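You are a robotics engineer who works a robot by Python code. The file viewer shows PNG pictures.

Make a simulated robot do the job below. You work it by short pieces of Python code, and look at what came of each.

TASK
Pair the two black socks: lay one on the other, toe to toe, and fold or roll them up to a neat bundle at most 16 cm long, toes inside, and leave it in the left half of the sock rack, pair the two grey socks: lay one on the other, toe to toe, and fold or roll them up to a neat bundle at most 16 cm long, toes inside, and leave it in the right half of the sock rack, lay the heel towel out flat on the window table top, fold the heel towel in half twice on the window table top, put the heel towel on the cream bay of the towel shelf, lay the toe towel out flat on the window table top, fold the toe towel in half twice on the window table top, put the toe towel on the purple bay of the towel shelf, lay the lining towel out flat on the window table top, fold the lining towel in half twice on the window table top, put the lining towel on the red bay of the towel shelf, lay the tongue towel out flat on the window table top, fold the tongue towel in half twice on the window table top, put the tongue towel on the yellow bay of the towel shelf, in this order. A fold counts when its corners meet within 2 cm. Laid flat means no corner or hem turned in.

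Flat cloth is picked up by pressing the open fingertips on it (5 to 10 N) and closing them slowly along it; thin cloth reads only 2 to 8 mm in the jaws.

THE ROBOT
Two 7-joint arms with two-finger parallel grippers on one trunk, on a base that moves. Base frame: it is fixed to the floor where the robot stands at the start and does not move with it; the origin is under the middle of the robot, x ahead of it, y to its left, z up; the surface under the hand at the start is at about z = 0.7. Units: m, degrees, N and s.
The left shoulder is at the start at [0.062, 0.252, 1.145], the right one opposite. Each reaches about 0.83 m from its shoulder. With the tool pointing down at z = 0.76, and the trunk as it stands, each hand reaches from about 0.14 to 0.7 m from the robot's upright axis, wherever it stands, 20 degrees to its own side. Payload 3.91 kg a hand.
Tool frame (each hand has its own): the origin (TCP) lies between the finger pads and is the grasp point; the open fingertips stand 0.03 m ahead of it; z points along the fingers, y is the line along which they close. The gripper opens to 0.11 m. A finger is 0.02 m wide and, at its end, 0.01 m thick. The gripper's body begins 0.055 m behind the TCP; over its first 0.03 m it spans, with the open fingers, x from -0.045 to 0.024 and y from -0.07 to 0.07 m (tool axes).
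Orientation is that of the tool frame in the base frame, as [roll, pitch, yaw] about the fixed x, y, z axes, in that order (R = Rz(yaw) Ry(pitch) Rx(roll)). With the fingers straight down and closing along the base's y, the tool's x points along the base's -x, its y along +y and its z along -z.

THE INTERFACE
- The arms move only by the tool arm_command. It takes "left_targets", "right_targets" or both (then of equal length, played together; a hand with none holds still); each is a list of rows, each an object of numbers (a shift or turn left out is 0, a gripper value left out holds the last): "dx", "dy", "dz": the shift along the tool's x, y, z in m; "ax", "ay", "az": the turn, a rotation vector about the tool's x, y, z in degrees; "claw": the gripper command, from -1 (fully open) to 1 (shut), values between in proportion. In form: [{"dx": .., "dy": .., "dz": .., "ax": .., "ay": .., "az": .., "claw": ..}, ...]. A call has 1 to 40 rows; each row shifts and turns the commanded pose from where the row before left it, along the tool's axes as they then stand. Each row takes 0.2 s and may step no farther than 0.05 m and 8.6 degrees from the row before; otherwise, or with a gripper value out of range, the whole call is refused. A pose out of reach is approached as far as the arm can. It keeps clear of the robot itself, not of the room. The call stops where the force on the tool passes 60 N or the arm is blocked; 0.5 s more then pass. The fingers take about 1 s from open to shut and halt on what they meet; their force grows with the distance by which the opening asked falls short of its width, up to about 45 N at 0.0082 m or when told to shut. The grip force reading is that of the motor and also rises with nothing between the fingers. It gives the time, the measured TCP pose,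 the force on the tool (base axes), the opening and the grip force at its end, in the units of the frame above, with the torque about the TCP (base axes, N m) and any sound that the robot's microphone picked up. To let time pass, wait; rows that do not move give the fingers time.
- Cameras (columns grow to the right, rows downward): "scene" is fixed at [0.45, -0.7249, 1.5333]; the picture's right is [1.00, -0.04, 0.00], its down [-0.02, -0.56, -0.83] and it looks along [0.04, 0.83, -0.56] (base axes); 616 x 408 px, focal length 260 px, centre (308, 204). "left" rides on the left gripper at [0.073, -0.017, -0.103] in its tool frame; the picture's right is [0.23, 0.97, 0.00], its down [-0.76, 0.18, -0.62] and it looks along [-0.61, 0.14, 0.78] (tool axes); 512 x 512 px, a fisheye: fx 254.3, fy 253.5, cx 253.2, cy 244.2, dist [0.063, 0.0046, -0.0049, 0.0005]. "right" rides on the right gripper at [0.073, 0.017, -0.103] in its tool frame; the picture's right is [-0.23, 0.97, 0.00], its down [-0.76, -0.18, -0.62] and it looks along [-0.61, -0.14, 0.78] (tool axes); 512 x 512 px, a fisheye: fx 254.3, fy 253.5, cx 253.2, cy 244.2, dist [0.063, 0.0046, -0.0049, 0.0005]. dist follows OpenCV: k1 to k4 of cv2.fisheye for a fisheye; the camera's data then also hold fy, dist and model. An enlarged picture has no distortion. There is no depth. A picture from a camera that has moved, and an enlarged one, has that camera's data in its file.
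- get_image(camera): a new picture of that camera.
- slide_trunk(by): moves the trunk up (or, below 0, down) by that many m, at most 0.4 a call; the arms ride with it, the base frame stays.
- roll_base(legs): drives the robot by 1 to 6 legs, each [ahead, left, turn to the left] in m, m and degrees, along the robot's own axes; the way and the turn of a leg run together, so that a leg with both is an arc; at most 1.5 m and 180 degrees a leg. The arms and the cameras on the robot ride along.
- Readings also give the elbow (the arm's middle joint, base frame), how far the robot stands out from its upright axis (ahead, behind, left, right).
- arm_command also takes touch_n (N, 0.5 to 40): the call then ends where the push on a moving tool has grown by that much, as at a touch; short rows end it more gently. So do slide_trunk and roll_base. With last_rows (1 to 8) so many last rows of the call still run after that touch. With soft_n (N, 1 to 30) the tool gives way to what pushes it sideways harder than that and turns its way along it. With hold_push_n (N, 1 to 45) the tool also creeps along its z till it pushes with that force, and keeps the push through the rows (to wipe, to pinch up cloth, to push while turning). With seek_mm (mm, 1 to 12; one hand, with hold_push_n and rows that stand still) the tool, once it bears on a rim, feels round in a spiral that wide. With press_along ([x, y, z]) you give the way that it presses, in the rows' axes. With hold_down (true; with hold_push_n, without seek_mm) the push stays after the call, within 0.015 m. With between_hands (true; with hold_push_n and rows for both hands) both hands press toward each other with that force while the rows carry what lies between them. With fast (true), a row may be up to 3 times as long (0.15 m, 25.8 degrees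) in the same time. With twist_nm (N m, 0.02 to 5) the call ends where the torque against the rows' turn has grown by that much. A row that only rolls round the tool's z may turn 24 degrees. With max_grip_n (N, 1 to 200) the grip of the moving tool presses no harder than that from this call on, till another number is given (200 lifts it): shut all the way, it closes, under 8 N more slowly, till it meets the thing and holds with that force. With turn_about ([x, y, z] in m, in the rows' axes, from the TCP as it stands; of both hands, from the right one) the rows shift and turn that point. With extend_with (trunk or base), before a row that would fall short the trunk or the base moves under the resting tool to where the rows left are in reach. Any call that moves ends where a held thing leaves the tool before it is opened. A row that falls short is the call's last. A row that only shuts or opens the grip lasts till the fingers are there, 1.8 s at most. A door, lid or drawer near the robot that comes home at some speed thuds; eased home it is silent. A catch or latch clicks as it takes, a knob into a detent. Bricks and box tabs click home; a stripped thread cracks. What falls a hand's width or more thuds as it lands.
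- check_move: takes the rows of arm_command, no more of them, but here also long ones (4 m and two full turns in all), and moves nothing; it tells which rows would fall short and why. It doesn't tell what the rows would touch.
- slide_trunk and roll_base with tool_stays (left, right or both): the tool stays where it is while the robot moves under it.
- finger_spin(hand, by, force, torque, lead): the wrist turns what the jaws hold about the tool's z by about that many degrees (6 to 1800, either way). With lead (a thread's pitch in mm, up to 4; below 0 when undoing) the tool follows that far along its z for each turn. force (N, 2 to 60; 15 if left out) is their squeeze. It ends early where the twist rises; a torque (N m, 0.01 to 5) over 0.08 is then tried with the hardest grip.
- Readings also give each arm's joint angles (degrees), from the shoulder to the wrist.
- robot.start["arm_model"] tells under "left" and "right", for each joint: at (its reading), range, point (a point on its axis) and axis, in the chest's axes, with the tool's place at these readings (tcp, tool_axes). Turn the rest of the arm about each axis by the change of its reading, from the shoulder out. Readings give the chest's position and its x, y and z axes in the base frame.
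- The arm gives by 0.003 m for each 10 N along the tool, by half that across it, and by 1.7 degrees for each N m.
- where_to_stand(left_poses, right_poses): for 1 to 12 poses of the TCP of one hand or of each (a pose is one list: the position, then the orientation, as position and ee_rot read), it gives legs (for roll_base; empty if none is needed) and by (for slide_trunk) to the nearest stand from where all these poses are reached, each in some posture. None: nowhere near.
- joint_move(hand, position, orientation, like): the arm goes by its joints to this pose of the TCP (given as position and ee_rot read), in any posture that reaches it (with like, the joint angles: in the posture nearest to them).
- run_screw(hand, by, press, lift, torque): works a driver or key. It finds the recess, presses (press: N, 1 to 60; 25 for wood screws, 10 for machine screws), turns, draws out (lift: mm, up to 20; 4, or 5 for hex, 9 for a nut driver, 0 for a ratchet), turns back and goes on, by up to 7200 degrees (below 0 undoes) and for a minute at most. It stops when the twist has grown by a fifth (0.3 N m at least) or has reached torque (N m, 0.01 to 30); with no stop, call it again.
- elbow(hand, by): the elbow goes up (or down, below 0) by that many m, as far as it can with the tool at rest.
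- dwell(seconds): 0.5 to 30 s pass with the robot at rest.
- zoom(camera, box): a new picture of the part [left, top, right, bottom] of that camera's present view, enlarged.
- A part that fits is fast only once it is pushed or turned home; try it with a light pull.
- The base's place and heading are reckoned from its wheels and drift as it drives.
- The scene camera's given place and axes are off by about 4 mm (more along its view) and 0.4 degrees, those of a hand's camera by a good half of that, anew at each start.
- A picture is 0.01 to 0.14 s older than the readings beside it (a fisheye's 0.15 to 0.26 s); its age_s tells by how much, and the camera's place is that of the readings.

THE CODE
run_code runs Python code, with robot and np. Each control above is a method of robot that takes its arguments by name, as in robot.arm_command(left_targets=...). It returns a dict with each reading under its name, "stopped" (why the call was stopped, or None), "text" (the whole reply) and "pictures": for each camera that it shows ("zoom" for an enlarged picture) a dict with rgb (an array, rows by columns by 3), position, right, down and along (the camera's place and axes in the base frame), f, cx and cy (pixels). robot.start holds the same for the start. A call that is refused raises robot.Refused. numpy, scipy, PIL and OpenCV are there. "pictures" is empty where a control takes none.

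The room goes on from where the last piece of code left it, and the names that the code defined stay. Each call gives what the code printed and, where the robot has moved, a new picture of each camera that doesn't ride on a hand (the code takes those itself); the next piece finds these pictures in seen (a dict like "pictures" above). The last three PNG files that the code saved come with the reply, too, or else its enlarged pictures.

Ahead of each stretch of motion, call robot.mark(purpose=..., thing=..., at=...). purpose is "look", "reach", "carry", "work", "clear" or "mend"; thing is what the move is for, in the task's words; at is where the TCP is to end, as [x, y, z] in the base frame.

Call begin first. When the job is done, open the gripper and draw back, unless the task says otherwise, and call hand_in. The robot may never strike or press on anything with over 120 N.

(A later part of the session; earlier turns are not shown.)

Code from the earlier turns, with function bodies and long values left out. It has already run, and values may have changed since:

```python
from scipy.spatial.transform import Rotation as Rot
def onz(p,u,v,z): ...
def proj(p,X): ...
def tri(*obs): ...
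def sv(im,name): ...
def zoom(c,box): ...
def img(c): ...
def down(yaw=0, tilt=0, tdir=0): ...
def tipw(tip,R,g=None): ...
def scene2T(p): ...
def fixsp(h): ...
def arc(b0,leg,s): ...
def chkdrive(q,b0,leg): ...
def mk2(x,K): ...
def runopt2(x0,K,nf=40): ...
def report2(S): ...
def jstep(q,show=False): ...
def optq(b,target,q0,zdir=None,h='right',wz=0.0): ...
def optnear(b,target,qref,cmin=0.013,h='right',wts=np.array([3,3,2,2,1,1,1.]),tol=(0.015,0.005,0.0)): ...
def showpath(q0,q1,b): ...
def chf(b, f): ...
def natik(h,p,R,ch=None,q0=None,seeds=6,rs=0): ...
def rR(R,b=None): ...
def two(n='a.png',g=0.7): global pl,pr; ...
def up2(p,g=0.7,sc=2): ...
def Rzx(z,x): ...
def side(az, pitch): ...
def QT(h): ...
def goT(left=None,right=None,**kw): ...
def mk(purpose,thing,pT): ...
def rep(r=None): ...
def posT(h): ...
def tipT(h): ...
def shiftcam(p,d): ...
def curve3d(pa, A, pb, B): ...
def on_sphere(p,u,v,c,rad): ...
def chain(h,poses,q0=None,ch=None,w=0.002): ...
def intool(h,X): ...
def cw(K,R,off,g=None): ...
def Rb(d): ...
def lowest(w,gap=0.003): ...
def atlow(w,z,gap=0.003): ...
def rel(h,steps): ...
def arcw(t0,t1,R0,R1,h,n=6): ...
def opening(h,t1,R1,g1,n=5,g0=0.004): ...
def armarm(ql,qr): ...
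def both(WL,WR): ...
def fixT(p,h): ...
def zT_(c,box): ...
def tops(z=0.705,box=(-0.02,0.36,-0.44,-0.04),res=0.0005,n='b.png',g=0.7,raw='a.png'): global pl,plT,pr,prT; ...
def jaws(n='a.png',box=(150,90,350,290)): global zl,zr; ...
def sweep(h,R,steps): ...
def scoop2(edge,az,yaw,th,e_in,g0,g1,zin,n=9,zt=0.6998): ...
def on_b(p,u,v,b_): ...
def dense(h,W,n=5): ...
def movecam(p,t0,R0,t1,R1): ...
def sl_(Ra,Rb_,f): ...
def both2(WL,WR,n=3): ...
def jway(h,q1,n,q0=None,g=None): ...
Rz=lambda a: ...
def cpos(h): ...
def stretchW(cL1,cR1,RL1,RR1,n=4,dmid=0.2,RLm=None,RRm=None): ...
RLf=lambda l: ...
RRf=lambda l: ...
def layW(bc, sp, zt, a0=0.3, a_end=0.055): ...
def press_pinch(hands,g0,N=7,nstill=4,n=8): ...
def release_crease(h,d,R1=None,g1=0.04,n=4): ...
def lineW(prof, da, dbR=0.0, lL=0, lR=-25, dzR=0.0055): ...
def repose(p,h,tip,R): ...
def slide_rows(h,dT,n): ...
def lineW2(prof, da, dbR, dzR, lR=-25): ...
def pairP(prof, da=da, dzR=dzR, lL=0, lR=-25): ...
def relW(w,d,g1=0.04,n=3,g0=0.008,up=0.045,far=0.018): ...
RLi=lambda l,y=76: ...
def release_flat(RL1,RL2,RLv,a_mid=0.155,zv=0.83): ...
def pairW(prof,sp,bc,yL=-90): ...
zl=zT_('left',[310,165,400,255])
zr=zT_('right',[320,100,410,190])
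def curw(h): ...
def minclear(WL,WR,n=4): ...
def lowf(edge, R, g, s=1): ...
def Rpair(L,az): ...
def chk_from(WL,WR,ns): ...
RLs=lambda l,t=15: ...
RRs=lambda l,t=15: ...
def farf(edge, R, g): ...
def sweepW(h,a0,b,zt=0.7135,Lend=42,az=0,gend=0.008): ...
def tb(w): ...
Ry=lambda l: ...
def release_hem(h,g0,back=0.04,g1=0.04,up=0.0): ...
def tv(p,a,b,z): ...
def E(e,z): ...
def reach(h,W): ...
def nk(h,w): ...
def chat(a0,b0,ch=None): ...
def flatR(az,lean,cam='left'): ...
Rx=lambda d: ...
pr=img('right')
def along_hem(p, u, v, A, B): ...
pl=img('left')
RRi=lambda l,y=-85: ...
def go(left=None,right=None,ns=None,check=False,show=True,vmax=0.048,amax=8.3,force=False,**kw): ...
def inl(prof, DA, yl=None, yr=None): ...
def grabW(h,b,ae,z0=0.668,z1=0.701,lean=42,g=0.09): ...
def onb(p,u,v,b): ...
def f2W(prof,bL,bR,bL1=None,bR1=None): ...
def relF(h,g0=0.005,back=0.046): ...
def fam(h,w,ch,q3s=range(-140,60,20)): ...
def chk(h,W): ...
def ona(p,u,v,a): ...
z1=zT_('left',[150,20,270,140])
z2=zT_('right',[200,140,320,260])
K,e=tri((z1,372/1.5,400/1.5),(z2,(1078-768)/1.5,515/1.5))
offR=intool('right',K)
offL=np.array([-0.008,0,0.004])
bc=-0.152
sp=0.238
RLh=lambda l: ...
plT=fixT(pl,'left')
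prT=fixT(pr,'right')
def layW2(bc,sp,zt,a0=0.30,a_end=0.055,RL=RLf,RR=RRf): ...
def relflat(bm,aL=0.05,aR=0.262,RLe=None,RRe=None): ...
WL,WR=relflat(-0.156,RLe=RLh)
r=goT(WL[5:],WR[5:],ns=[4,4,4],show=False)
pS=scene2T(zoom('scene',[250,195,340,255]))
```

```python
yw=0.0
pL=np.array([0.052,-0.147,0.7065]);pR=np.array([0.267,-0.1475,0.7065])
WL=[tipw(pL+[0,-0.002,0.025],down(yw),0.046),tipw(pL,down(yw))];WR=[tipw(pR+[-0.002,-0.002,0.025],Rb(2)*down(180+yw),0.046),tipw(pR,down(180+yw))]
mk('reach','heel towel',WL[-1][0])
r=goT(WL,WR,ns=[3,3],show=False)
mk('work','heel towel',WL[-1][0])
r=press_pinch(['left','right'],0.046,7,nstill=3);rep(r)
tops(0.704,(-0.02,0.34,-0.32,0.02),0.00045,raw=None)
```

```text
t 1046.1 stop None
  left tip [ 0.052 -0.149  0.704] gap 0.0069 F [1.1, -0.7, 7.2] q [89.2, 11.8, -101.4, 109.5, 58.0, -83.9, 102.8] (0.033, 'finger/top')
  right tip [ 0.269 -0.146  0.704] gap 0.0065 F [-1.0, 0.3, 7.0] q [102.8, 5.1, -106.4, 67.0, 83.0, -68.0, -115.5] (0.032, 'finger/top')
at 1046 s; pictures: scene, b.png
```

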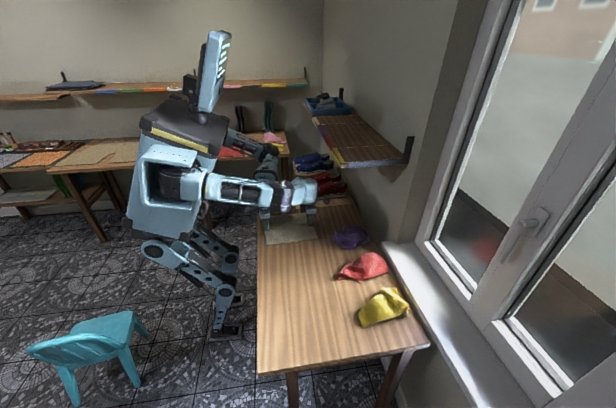

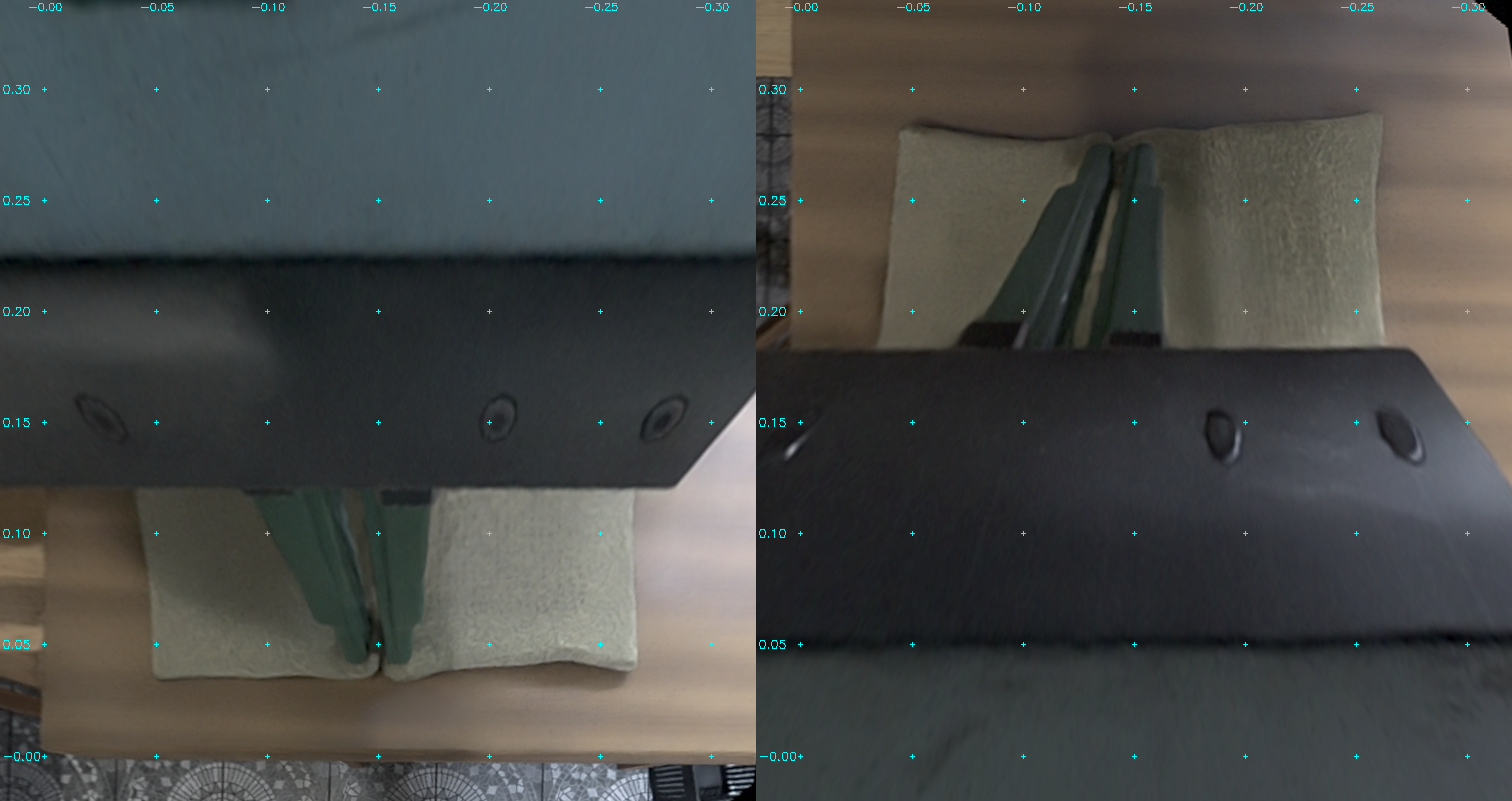

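```python
tl,tr_=tipT('left'),tipT('right');DA=np.linalg.norm((tr_-tl)[:2]);Y0=np.degrees(np.arctan2(tr_[1]-tl[1],tr_[0]-tl[0]));print(DA,Y0)
prof=[(tl[0]-0.003,tl[1]+0.003,0.745,Y0,0),(0.04,-0.125,0.80,Y0/2,6),(0.024,-0.09,0.842,0,15),(0.008,-0.052,0.846,0,22)]
WL,WR=inl(prof,DA)
mk('work','heel towel',WL[3][0])
r=goT(WL,WR,ns=[3,3,2,3],show=False);rep(r)
jaws('a.png',box=(170,70,330,230));pS=scene2T(zoom('scene',[240,175,340,255]));sv(up2(pS,sc=2),'b.png')
```

```text
0.21679258096651174 1.0163780498889698
t 1048.8 stop None
  left tip [ 0.008 -0.051  0.844] gap 0.0039 F [1.9, -0.3, -1.2] q [115.7, 8.7, -105.7, 127.9, 90.4, -97.6, 121.4] (0.148, 'elbow/shelf')
  right tip [ 0.223 -0.051  0.843] gap 0.0038 F [0.1, -1.4, -0.5] q [109.4, 10.8, -94.4, 87.8, 88.1, -63.1, -104.6] (0.076, 'fore/shelf')
at 1049 s; pictures: scene, a.png, b.png
```

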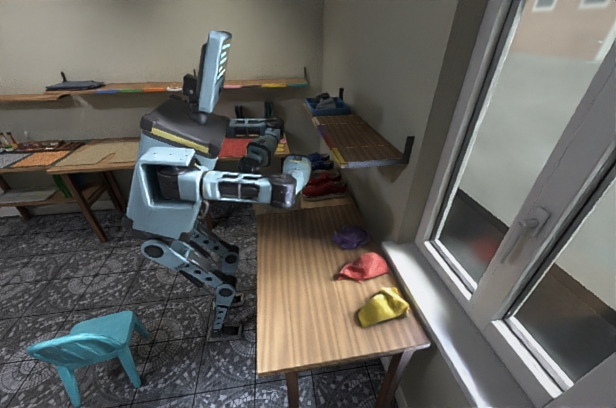

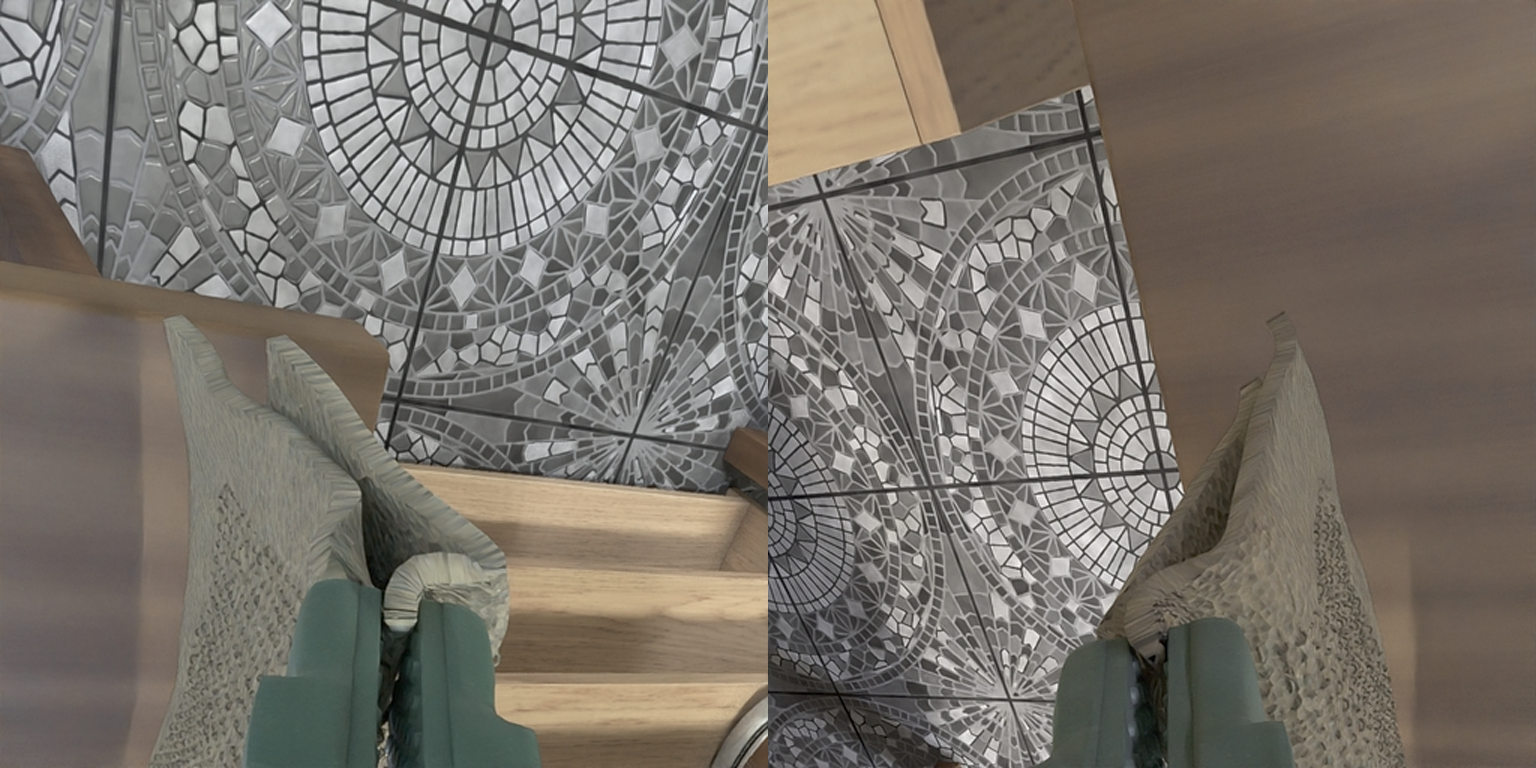

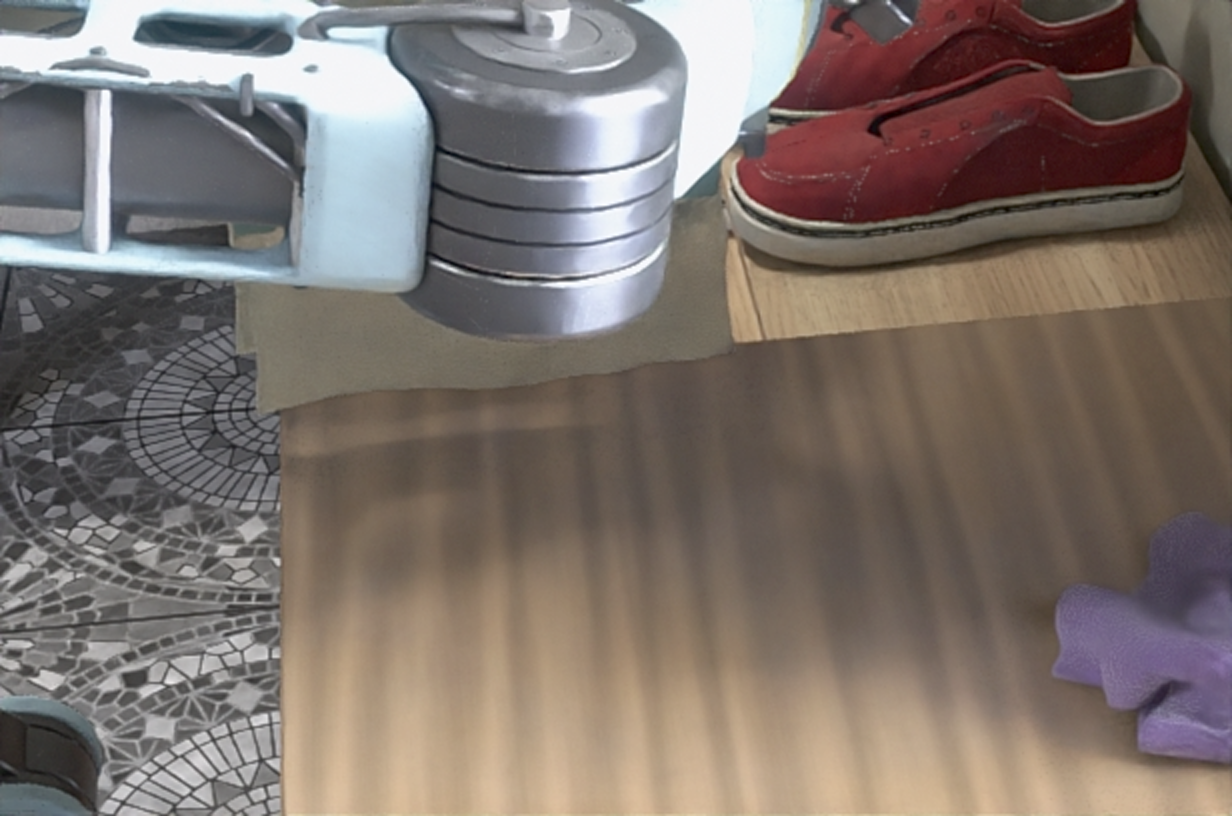

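```python
print('bottom near',tri((zl,175/1.5,318/1.5),(pS,260/2,412/2)),'top near',tri((zl,277/1.5,340/1.5),(pS,238/2,352/2)),'bottom far',tri((zr,(1278-768)/1.5,315/1.5),(pS,733/2,350/2)))
print([onz(zr,(1250-768)/1.5,382/1.5,z).round(3) for z in(0.73,0.74,0.75)])
```

```text
bottom near (array([-0.0077, -0.059 ,  0.7251]), [0.0031, 0.0031]) top near (array([-0.0149, -0.0463,  0.7553]), [0.0039, 0.0039]) bottom far (array([ 0.2386, -0.0333,  0.7159]), [0.0013, 0.0013])
[array([ 0.23, -0.03,  0.73]), array([ 0.233, -0.033,  0.74 ]), array([ 0.236, -0.037,  0.75 ])]
at 1049 s; pictures: none, as the robot has not moved
```

```python
prof=[(0.005,-0.058,0.831,0,25),(0.001,-0.086,0.812,0,27),(-0.003,-0.138,0.775,0,28),(-0.003,-0.174,0.736,0,28),(-0.003,-0.184,0.716,0,28)]
WL,WR=inl(prof,DA)
mk('work','heel towel',WL[-1][0])
r=goT(WL,WR,ns=[1,1,3,3,2],show=False);rep(r)
tops(0.706,(-0.06,0.30,-0.30,0.04),0.00045,raw=None)
z1=zT_('left',[235,110,375,250]);z2=zT_('right',[125,130,265,270]);sv(np.hstack([up2(z1,sc=1.5,g=0.6),up2(z2,sc=1.5,g=0.6)]),'a.png')
```

```text
t 1051.8 stop None
  left tip [-0.006 -0.186  0.717] gap 0.0039 F [2.8, 1.5, 0.0] q [97.0, -17.8, -114.6, 88.2, 81.4, -97.8, 113.1] (0.031, 'finger/top')
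  right tip [ 0.215 -0.184  0.716] gap 0.0038 F [-2.6, 0.5, 4.1] q [94.4, 31.9, -97.3, 93.2, 84.6, -47.5, -123.5] (0.031, 'finger/top')
at 1052 s; pictures: scene, b.png, a.png
```

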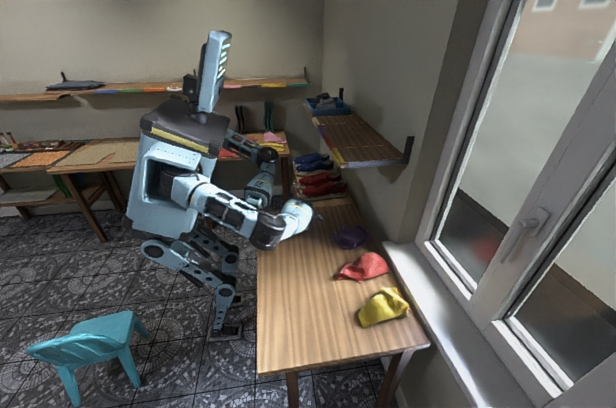

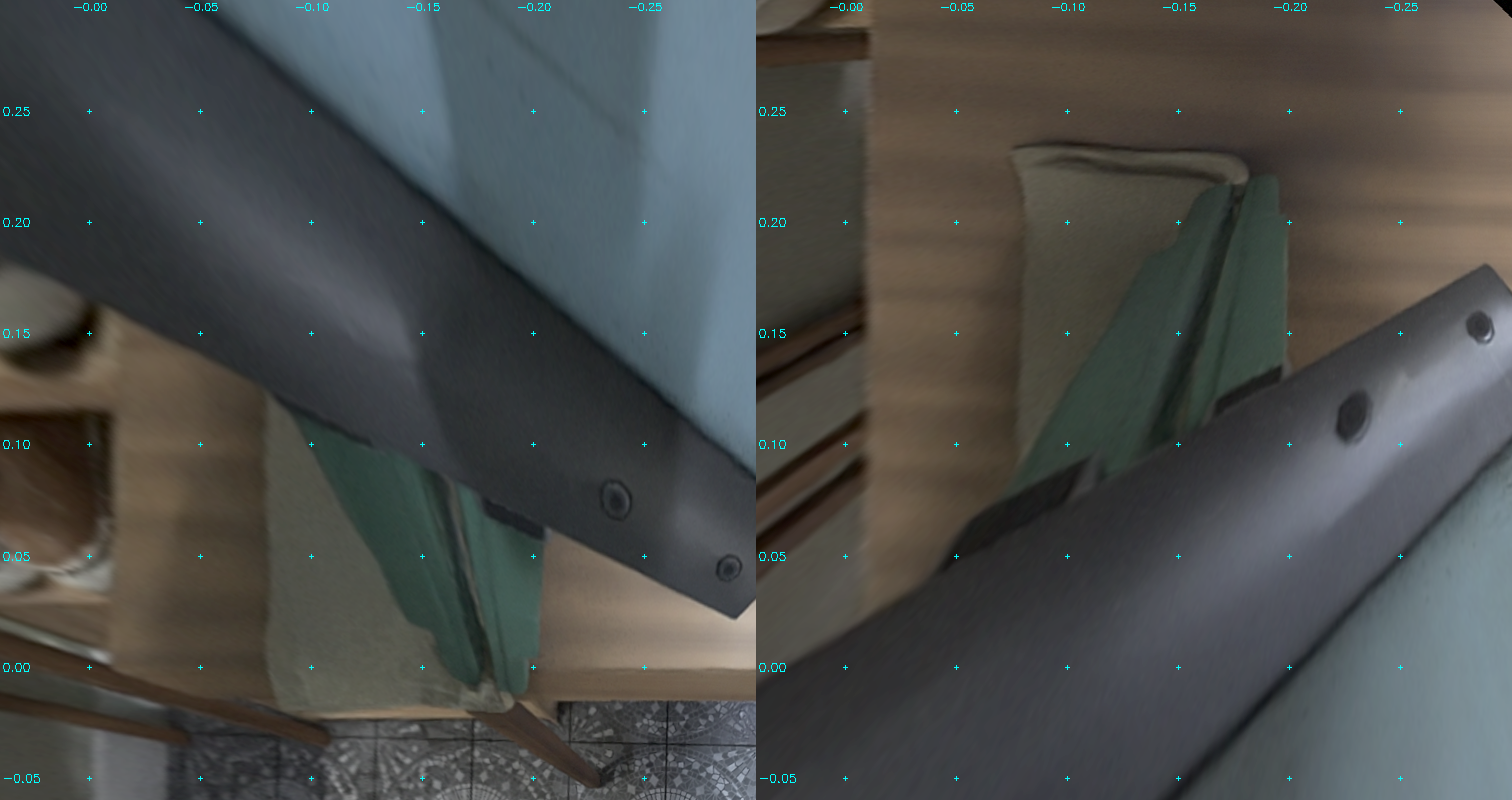

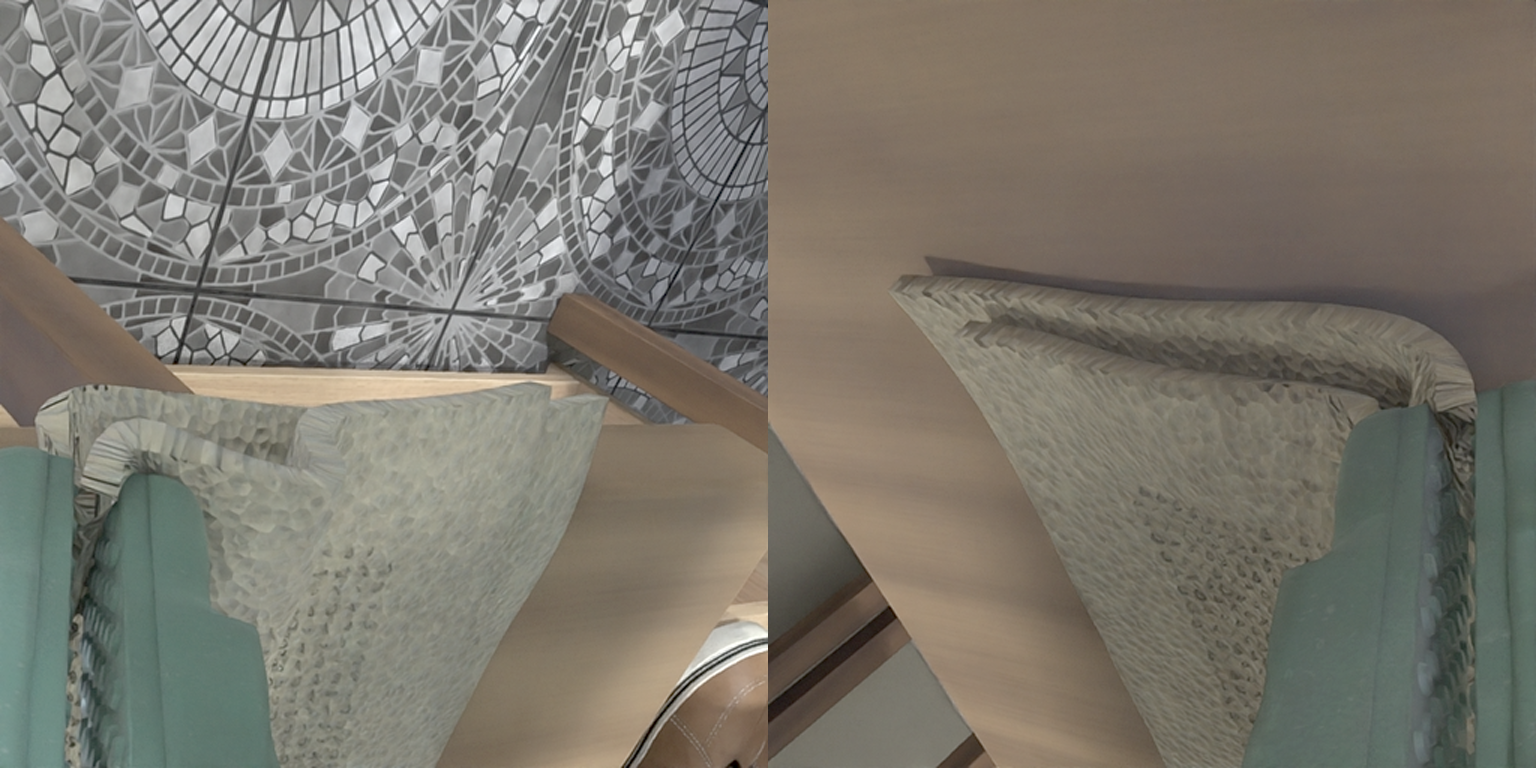

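```python
for zb,zt in((0.703,0.708),(0.705,0.712)):
    print('far',onz(z2,(897-768)/1.5,283/1.5,zb).round(3),onz(z2,(968-768)/1.5,330/1.5,zt).round(3),'near',onz(z1,603/1.5,398/1.5,zb).round(3),onz(z1,548/1.5,387/1.5,zt).round(3))
```

```text
far [ 0.233 -0.072  0.703] [ 0.227 -0.092  0.708] near [-0.017 -0.082  0.703] [-0.021 -0.104  0.708]
far [ 0.234 -0.075  0.705] [ 0.229 -0.098  0.712] near [-0.018 -0.085  0.705] [-0.023 -0.109  0.712]
at 1052 s; pictures: none, as the robot has not moved
```

```python
WL=relW(curw('left'),(0,-1,0),up=0.035);WR=relW(curw('right'),(0,-1,0),up=0.035)
a_,b_=inl([(0.0,-0.15,0.765,0,12),(0.002,-0.10,0.755,0,-5)],0.208);WL+=a_;WR+=b_
minclear(WL,WR)
mk('clear','heel towel',WL[-1][0])
r=goT(WL,WR,ns=[1,1,1,2,3,3],show=False);rep(r)
tops(0.706,(-0.06,0.30,-0.30,0.04),0.00045,raw=None);plT=fixT(pl,'left');prT=fixT(pr,'right')
def zat(h,X,w=40):
    p=fixT(img(h),h);u,v=proj(p,X);u,v=int(u),int(v);return zT_(h,[max(u-w,0),max(v-w,0),min(u+w,512),min(v+w,512)])
z1=zat('left',[-0.015,-0.10,0.705],55);z2=zat('right',[0.225,-0.10,0.705],55);sv(np.hstack([up2(z1,sc=1.5,g=0.6),up2(z2,sc=1.5,g=0.6)]),'a.png');print(z1['position'],z2['position'])
```

```text
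armarm (0.068, 'fore', 'fore', 19) L (0.033, 'finger/top', 0) R (0.031, 'finger/top', 0) err 0
t 1054.7 stop None
  left tip [ 0.003 -0.098  0.753] gap 0.0398 F [-0.3, 0.3, 0.3] q [95.3, 21.8, -104.5, 130.5, 58.0, -82.4, 113.3] (0.082, 'finger/top')
  right tip [ 0.21  -0.101  0.755] gap 0.04 F [0.8, -0.7, -0.7] q [107.1, 0.3, -105.1, 77.5, 81.9, -78.5, -101.2] (0.081, 'finger/top')
[-0.06934574 -0.09997147  0.88826717] [ 0.28505233 -0.10681025  0.88673696]
at 1055 s; pictures: scene, b.png, a.png
```

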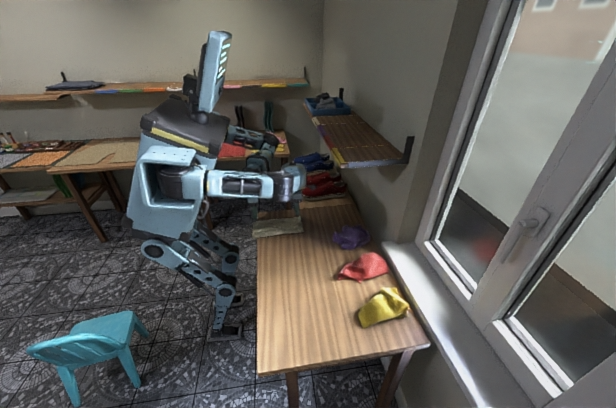

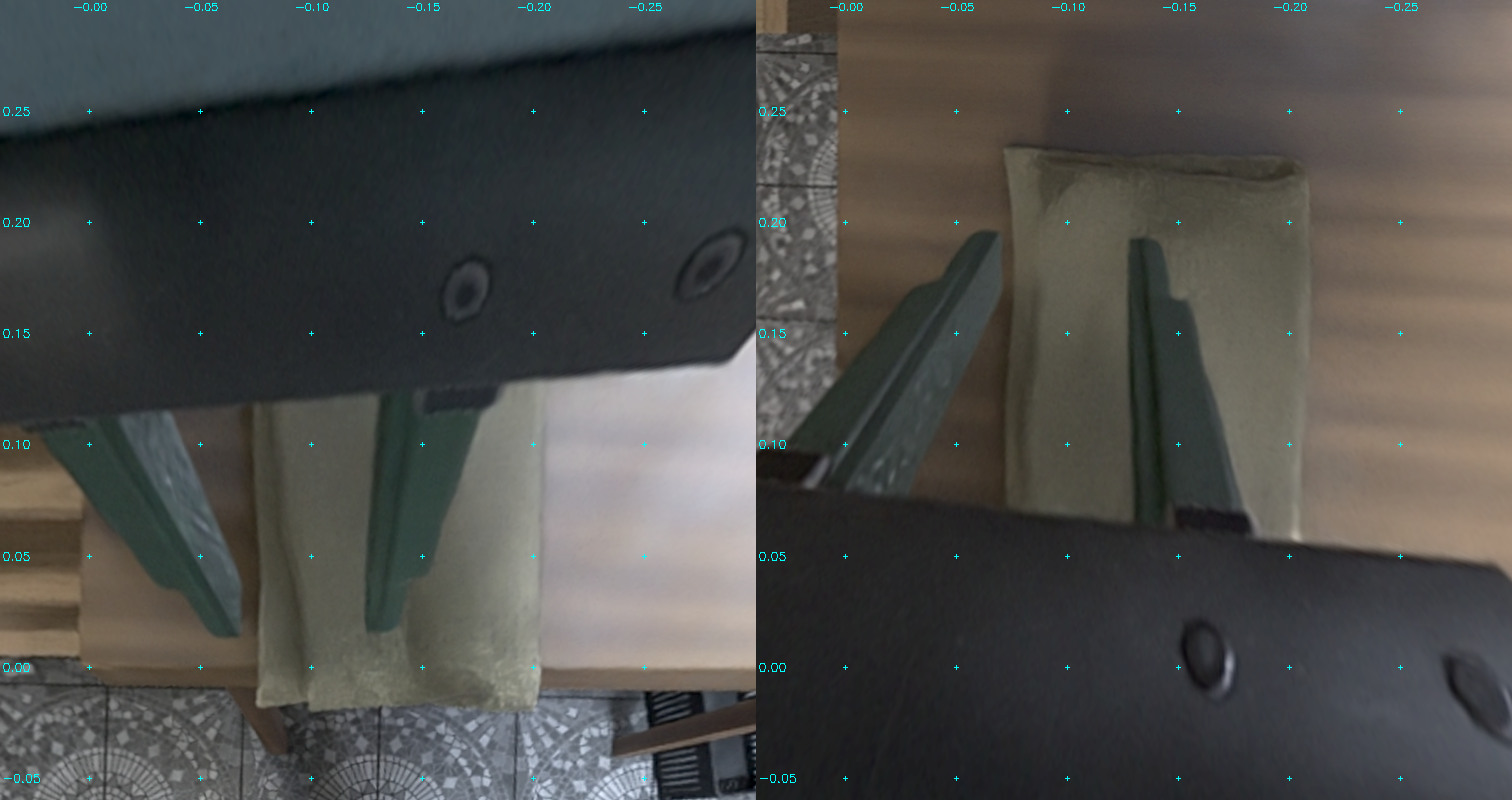

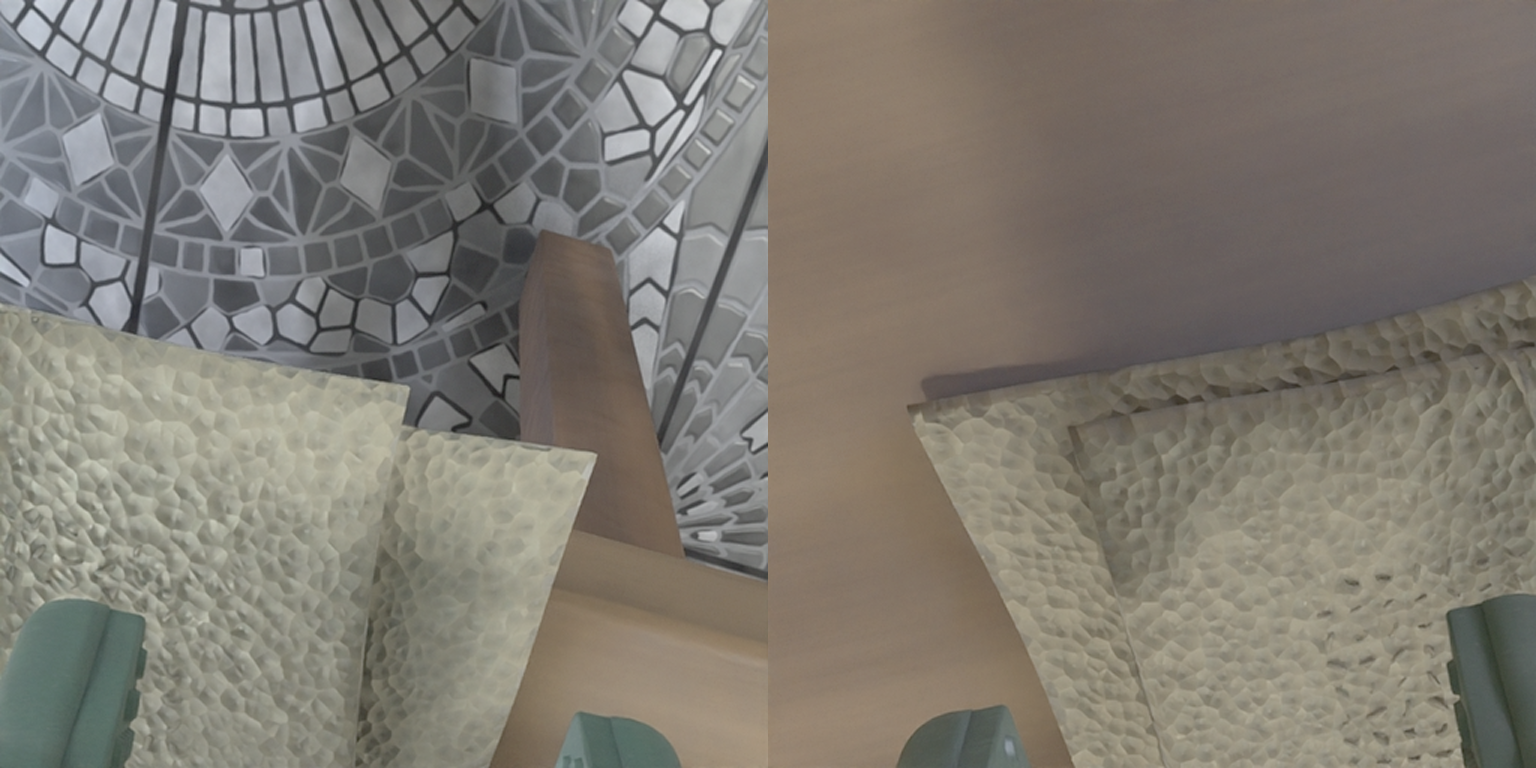

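```python
def hempinch(h,a,bh,e=0.022,g0=0.030,th=4,zA=0.708):
    R=Rot.from_euler('x',-th,degrees=True)*down(0 if h=='left' else 180);s=-1 if h=='left' else 1   # finger A on the -b side
    A=np.array([a,bh-e,zA]);print(R.apply([0,s,0]).round(2))
    pre=[lowf(A+[0,0,0.016],R,g0,s),lowf(A,R,g0,s)]
    cl=[lowf(A,R,g,s) for g in np.linspace(g0,0.005,7)[1:]];cl.append((cl[-1][0],R,0.0))
    return pre,cl
preL,clL=hempinch('left',0.012,-0.0965);preR,clR=hempinch('right',0.216,-0.090)
mk('mend','heel towel',preL[-1][0])
r=goT(preL,preR,ns=[2,3],show=False);rep(r)
z1=zT_('left',[190,130,330,270]);z2=zT_('right',[180,130,320,270]);sv(np.hstack([up2(z1,sc=1.5,g=0.6),up2(z2,sc=1.5,g=0.6)]),'a.png')
```

```text
[-0.   -1.    0.07]
[-0.   -1.    0.07]
t 1056.0 stop None
  left tip [ 0.012 -0.104  0.71 ] gap 0.03 F [-0.2, -0.8, 0.8] q [91.4, 20.4, -107.2, 123.5, 53.8, -79.5, 110.2] (0.038, 'finger/top')
  right tip [ 0.217 -0.097  0.707] gap 0.0302 F [0.0, -0.4, 1.5] q [101.9, -1.3, -106.4, 71.1, 78.7, -73.9, -104.1] (0.035, 'finger/top')
at 1056 s; pictures: scene, a.png
```

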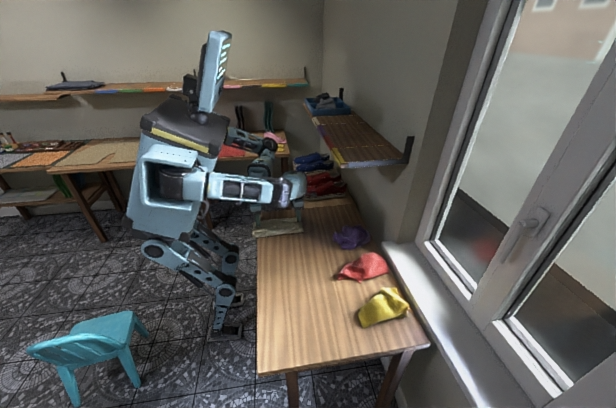

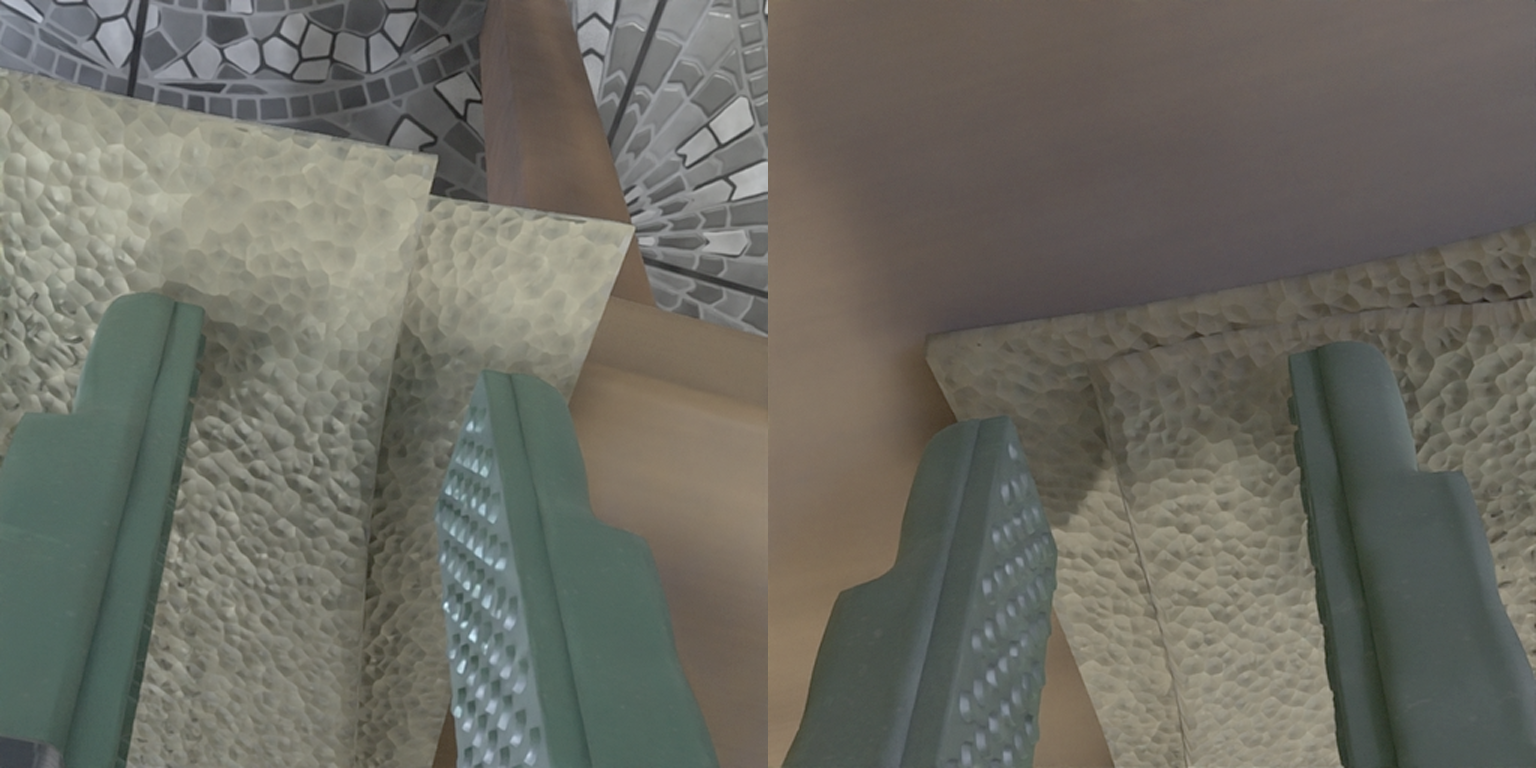

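```python
mk('mend','heel towel',clL[-1][0])
r=goT([preL[-1]]+clL,[preR[-1]]+clR,ns=[2,1,1,1,1,1,1,2],show=False);rep(r)
z1=zT_('left',[190,130,330,270]);z2=zT_('right',[180,130,320,270]);sv(np.hstack([up2(z1,sc=1.5,g=0.6),up2(z2,sc=1.5,g=0.6)]),'a.png')
```

```text
t 1058.6 stop None
  left tip [ 0.009 -0.115  0.707] gap 0.0026 F [1.2, 0.1, 3.5] q [91.4, 18.3, -107.6, 122.2, 53.4, -79.3, 111.2] (0.035, 'finger/top')
  right tip [ 0.216 -0.109  0.708] gap 0.0025 F [-0.1, 0.0, 3.0] q [103.3, 0.4, -107.6, 73.3, 79.9, -73.4, -103.8] (0.037, 'finger/top')
at 1059 s; pictures: scene, a.png
```

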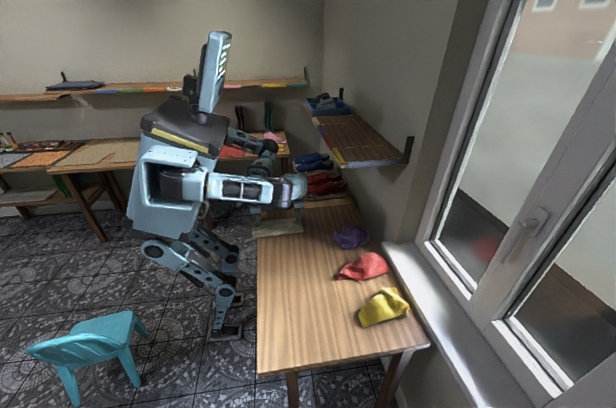

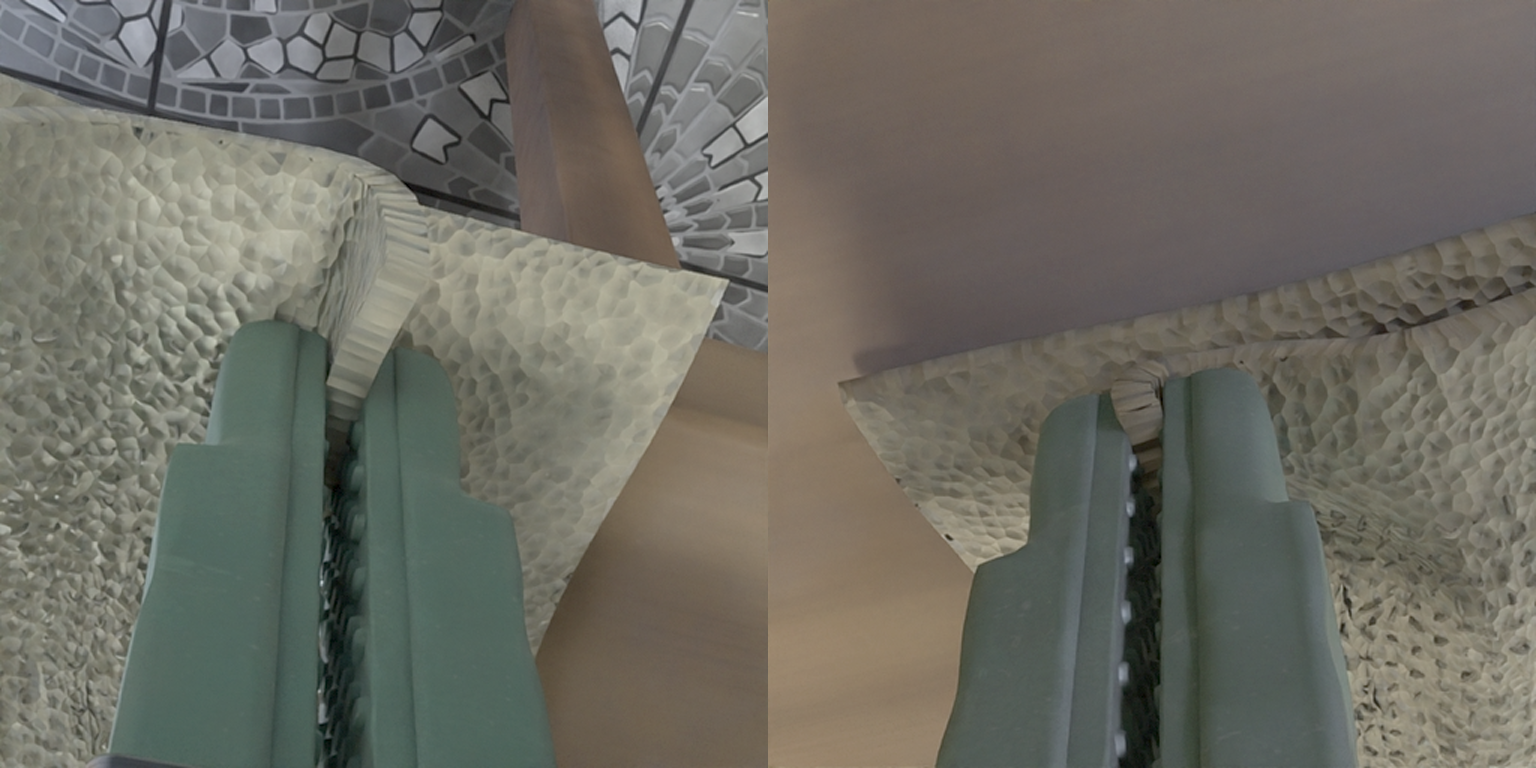

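```python
def hemW(h,steps):
    s=-1 if h=='left' else 1;A=tipT(h)+QT(h).apply([0,s*0.0013,0])
    return [lowf([A[0]+da,A[1]+db,z],Rot.from_euler('x',-th,degrees=True)*down(0 if h=='left' else 180),0.0026,s)[:2]+(None,) for da,db,z,th in steps]
WL=hemW('left',[(0.001,0.001,0.728,10),(0.003,0.012,0.73,20),(0.004,0.021,0.718,28)])
WR=hemW('right',[(0.0,0.0,0.728,10),(0.001,0.008,0.73,20),(0.002,0.015,0.718,28)])
minclear(WL,WR)
mk('mend','heel towel',WL[-1][0])
r=goT(WL,WR,ns=[2,2,3],show=False);rep(r)
tops(0.704,(-0.06,0.30,-0.26,0.04),0.00045,raw=None)
z1=zT_('left',[160,110,330,280]);z2=zT_('right',[180,110,350,280]);sv(np.hstack([up2(z1,sc=1.5,g=0.6),up2(z2,sc=1.5,g=0.6)]),'a.png')
```

```text
armarm (0.074, 'fore', 'fore', 1) L (0.032, 'finger/top', 11) R (0.033, 'finger/top', 11) err 0
Traceback (most recent call last):
  File "code541", line 8, in <module>
    r=goT(WL,WR,ns=[2,2,3],show=False);rep(r)
  File "code191", line 8, in goT
    def goT(left=None,right=None,**kw): return go(left=TW(left) if left else None,right=TW(right) if right else None,**kw)
                                               ~~^^^^^^^^^^^^^^^^^^^^^^^^^^^^^^^^^^^^^^^^^^^^^^^^^^^^^^^^^^^^^^^^^^^^^^^^^
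  File "code462", line 17, in go
    if 'every row is in reach' not in t and not force: raise RuntimeError(t)
                                                       ^^^^^^^^^^^^^^^^^^^^^
RuntimeError: right hand would fall short: row 7 (row 7: the arm would meet the robot's body; short by 0.007 m and 3.0 degrees; the last pose is in reach with the trunk moved by -0.05 m; with extend_with the robot looks for a place from which the rows are in reach)
at 1059 s; pictures: scene
```

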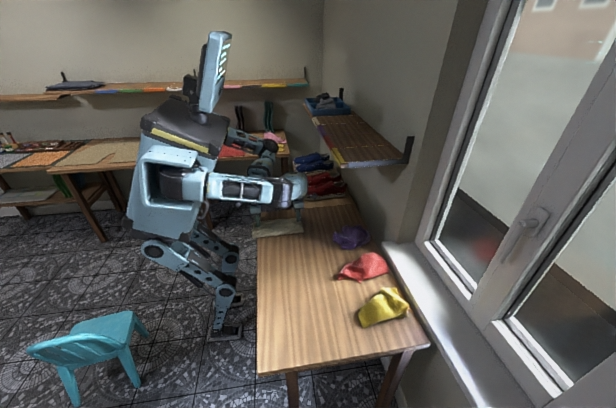

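```python
WL=hemW('left',[(0.001,0.001,0.728,9),(0.003,0.012,0.73,17),(0.004,0.021,0.717,22)])
WR=hemW('right',[(0.0,0.0,0.728,8),(0.001,0.008,0.73,14),(0.002,0.015,0.717,18)])
mk('mend','heel towel',WL[-1][0])
r=goT(WL,WR,ns=[2,2,3],show=False);rep(r)
tops(0.704,(-0.06,0.30,-0.26,0.04),0.00045,raw=None)
z1=zT_('left',[160,110,330,280]);z2=zT_('right',[180,110,350,280]);sv(np.hstack([up2(z1,sc=1.5,g=0.6),up2(z2,sc=1.5,g=0.6)]),'a.png')
```

```text
t 1060.6 stop None
  left tip [ 0.015 -0.095  0.718] gap 0.0026 F [-0.4, -0.1, -0.1] q [88.5, 35.7, -106.5, 130.0, 45.3, -60.2, 103.4] (0.036, 'finger/top')
  right tip [ 0.218 -0.093  0.716] gap 0.0025 F [0.3, 0.7, 0.3] q [102.9, -12.6, -110.3, 57.8, 81.4, -85.2, -106.0] (0.038, 'finger/top')
at 1061 s; pictures: scene, b.png, a.png
```

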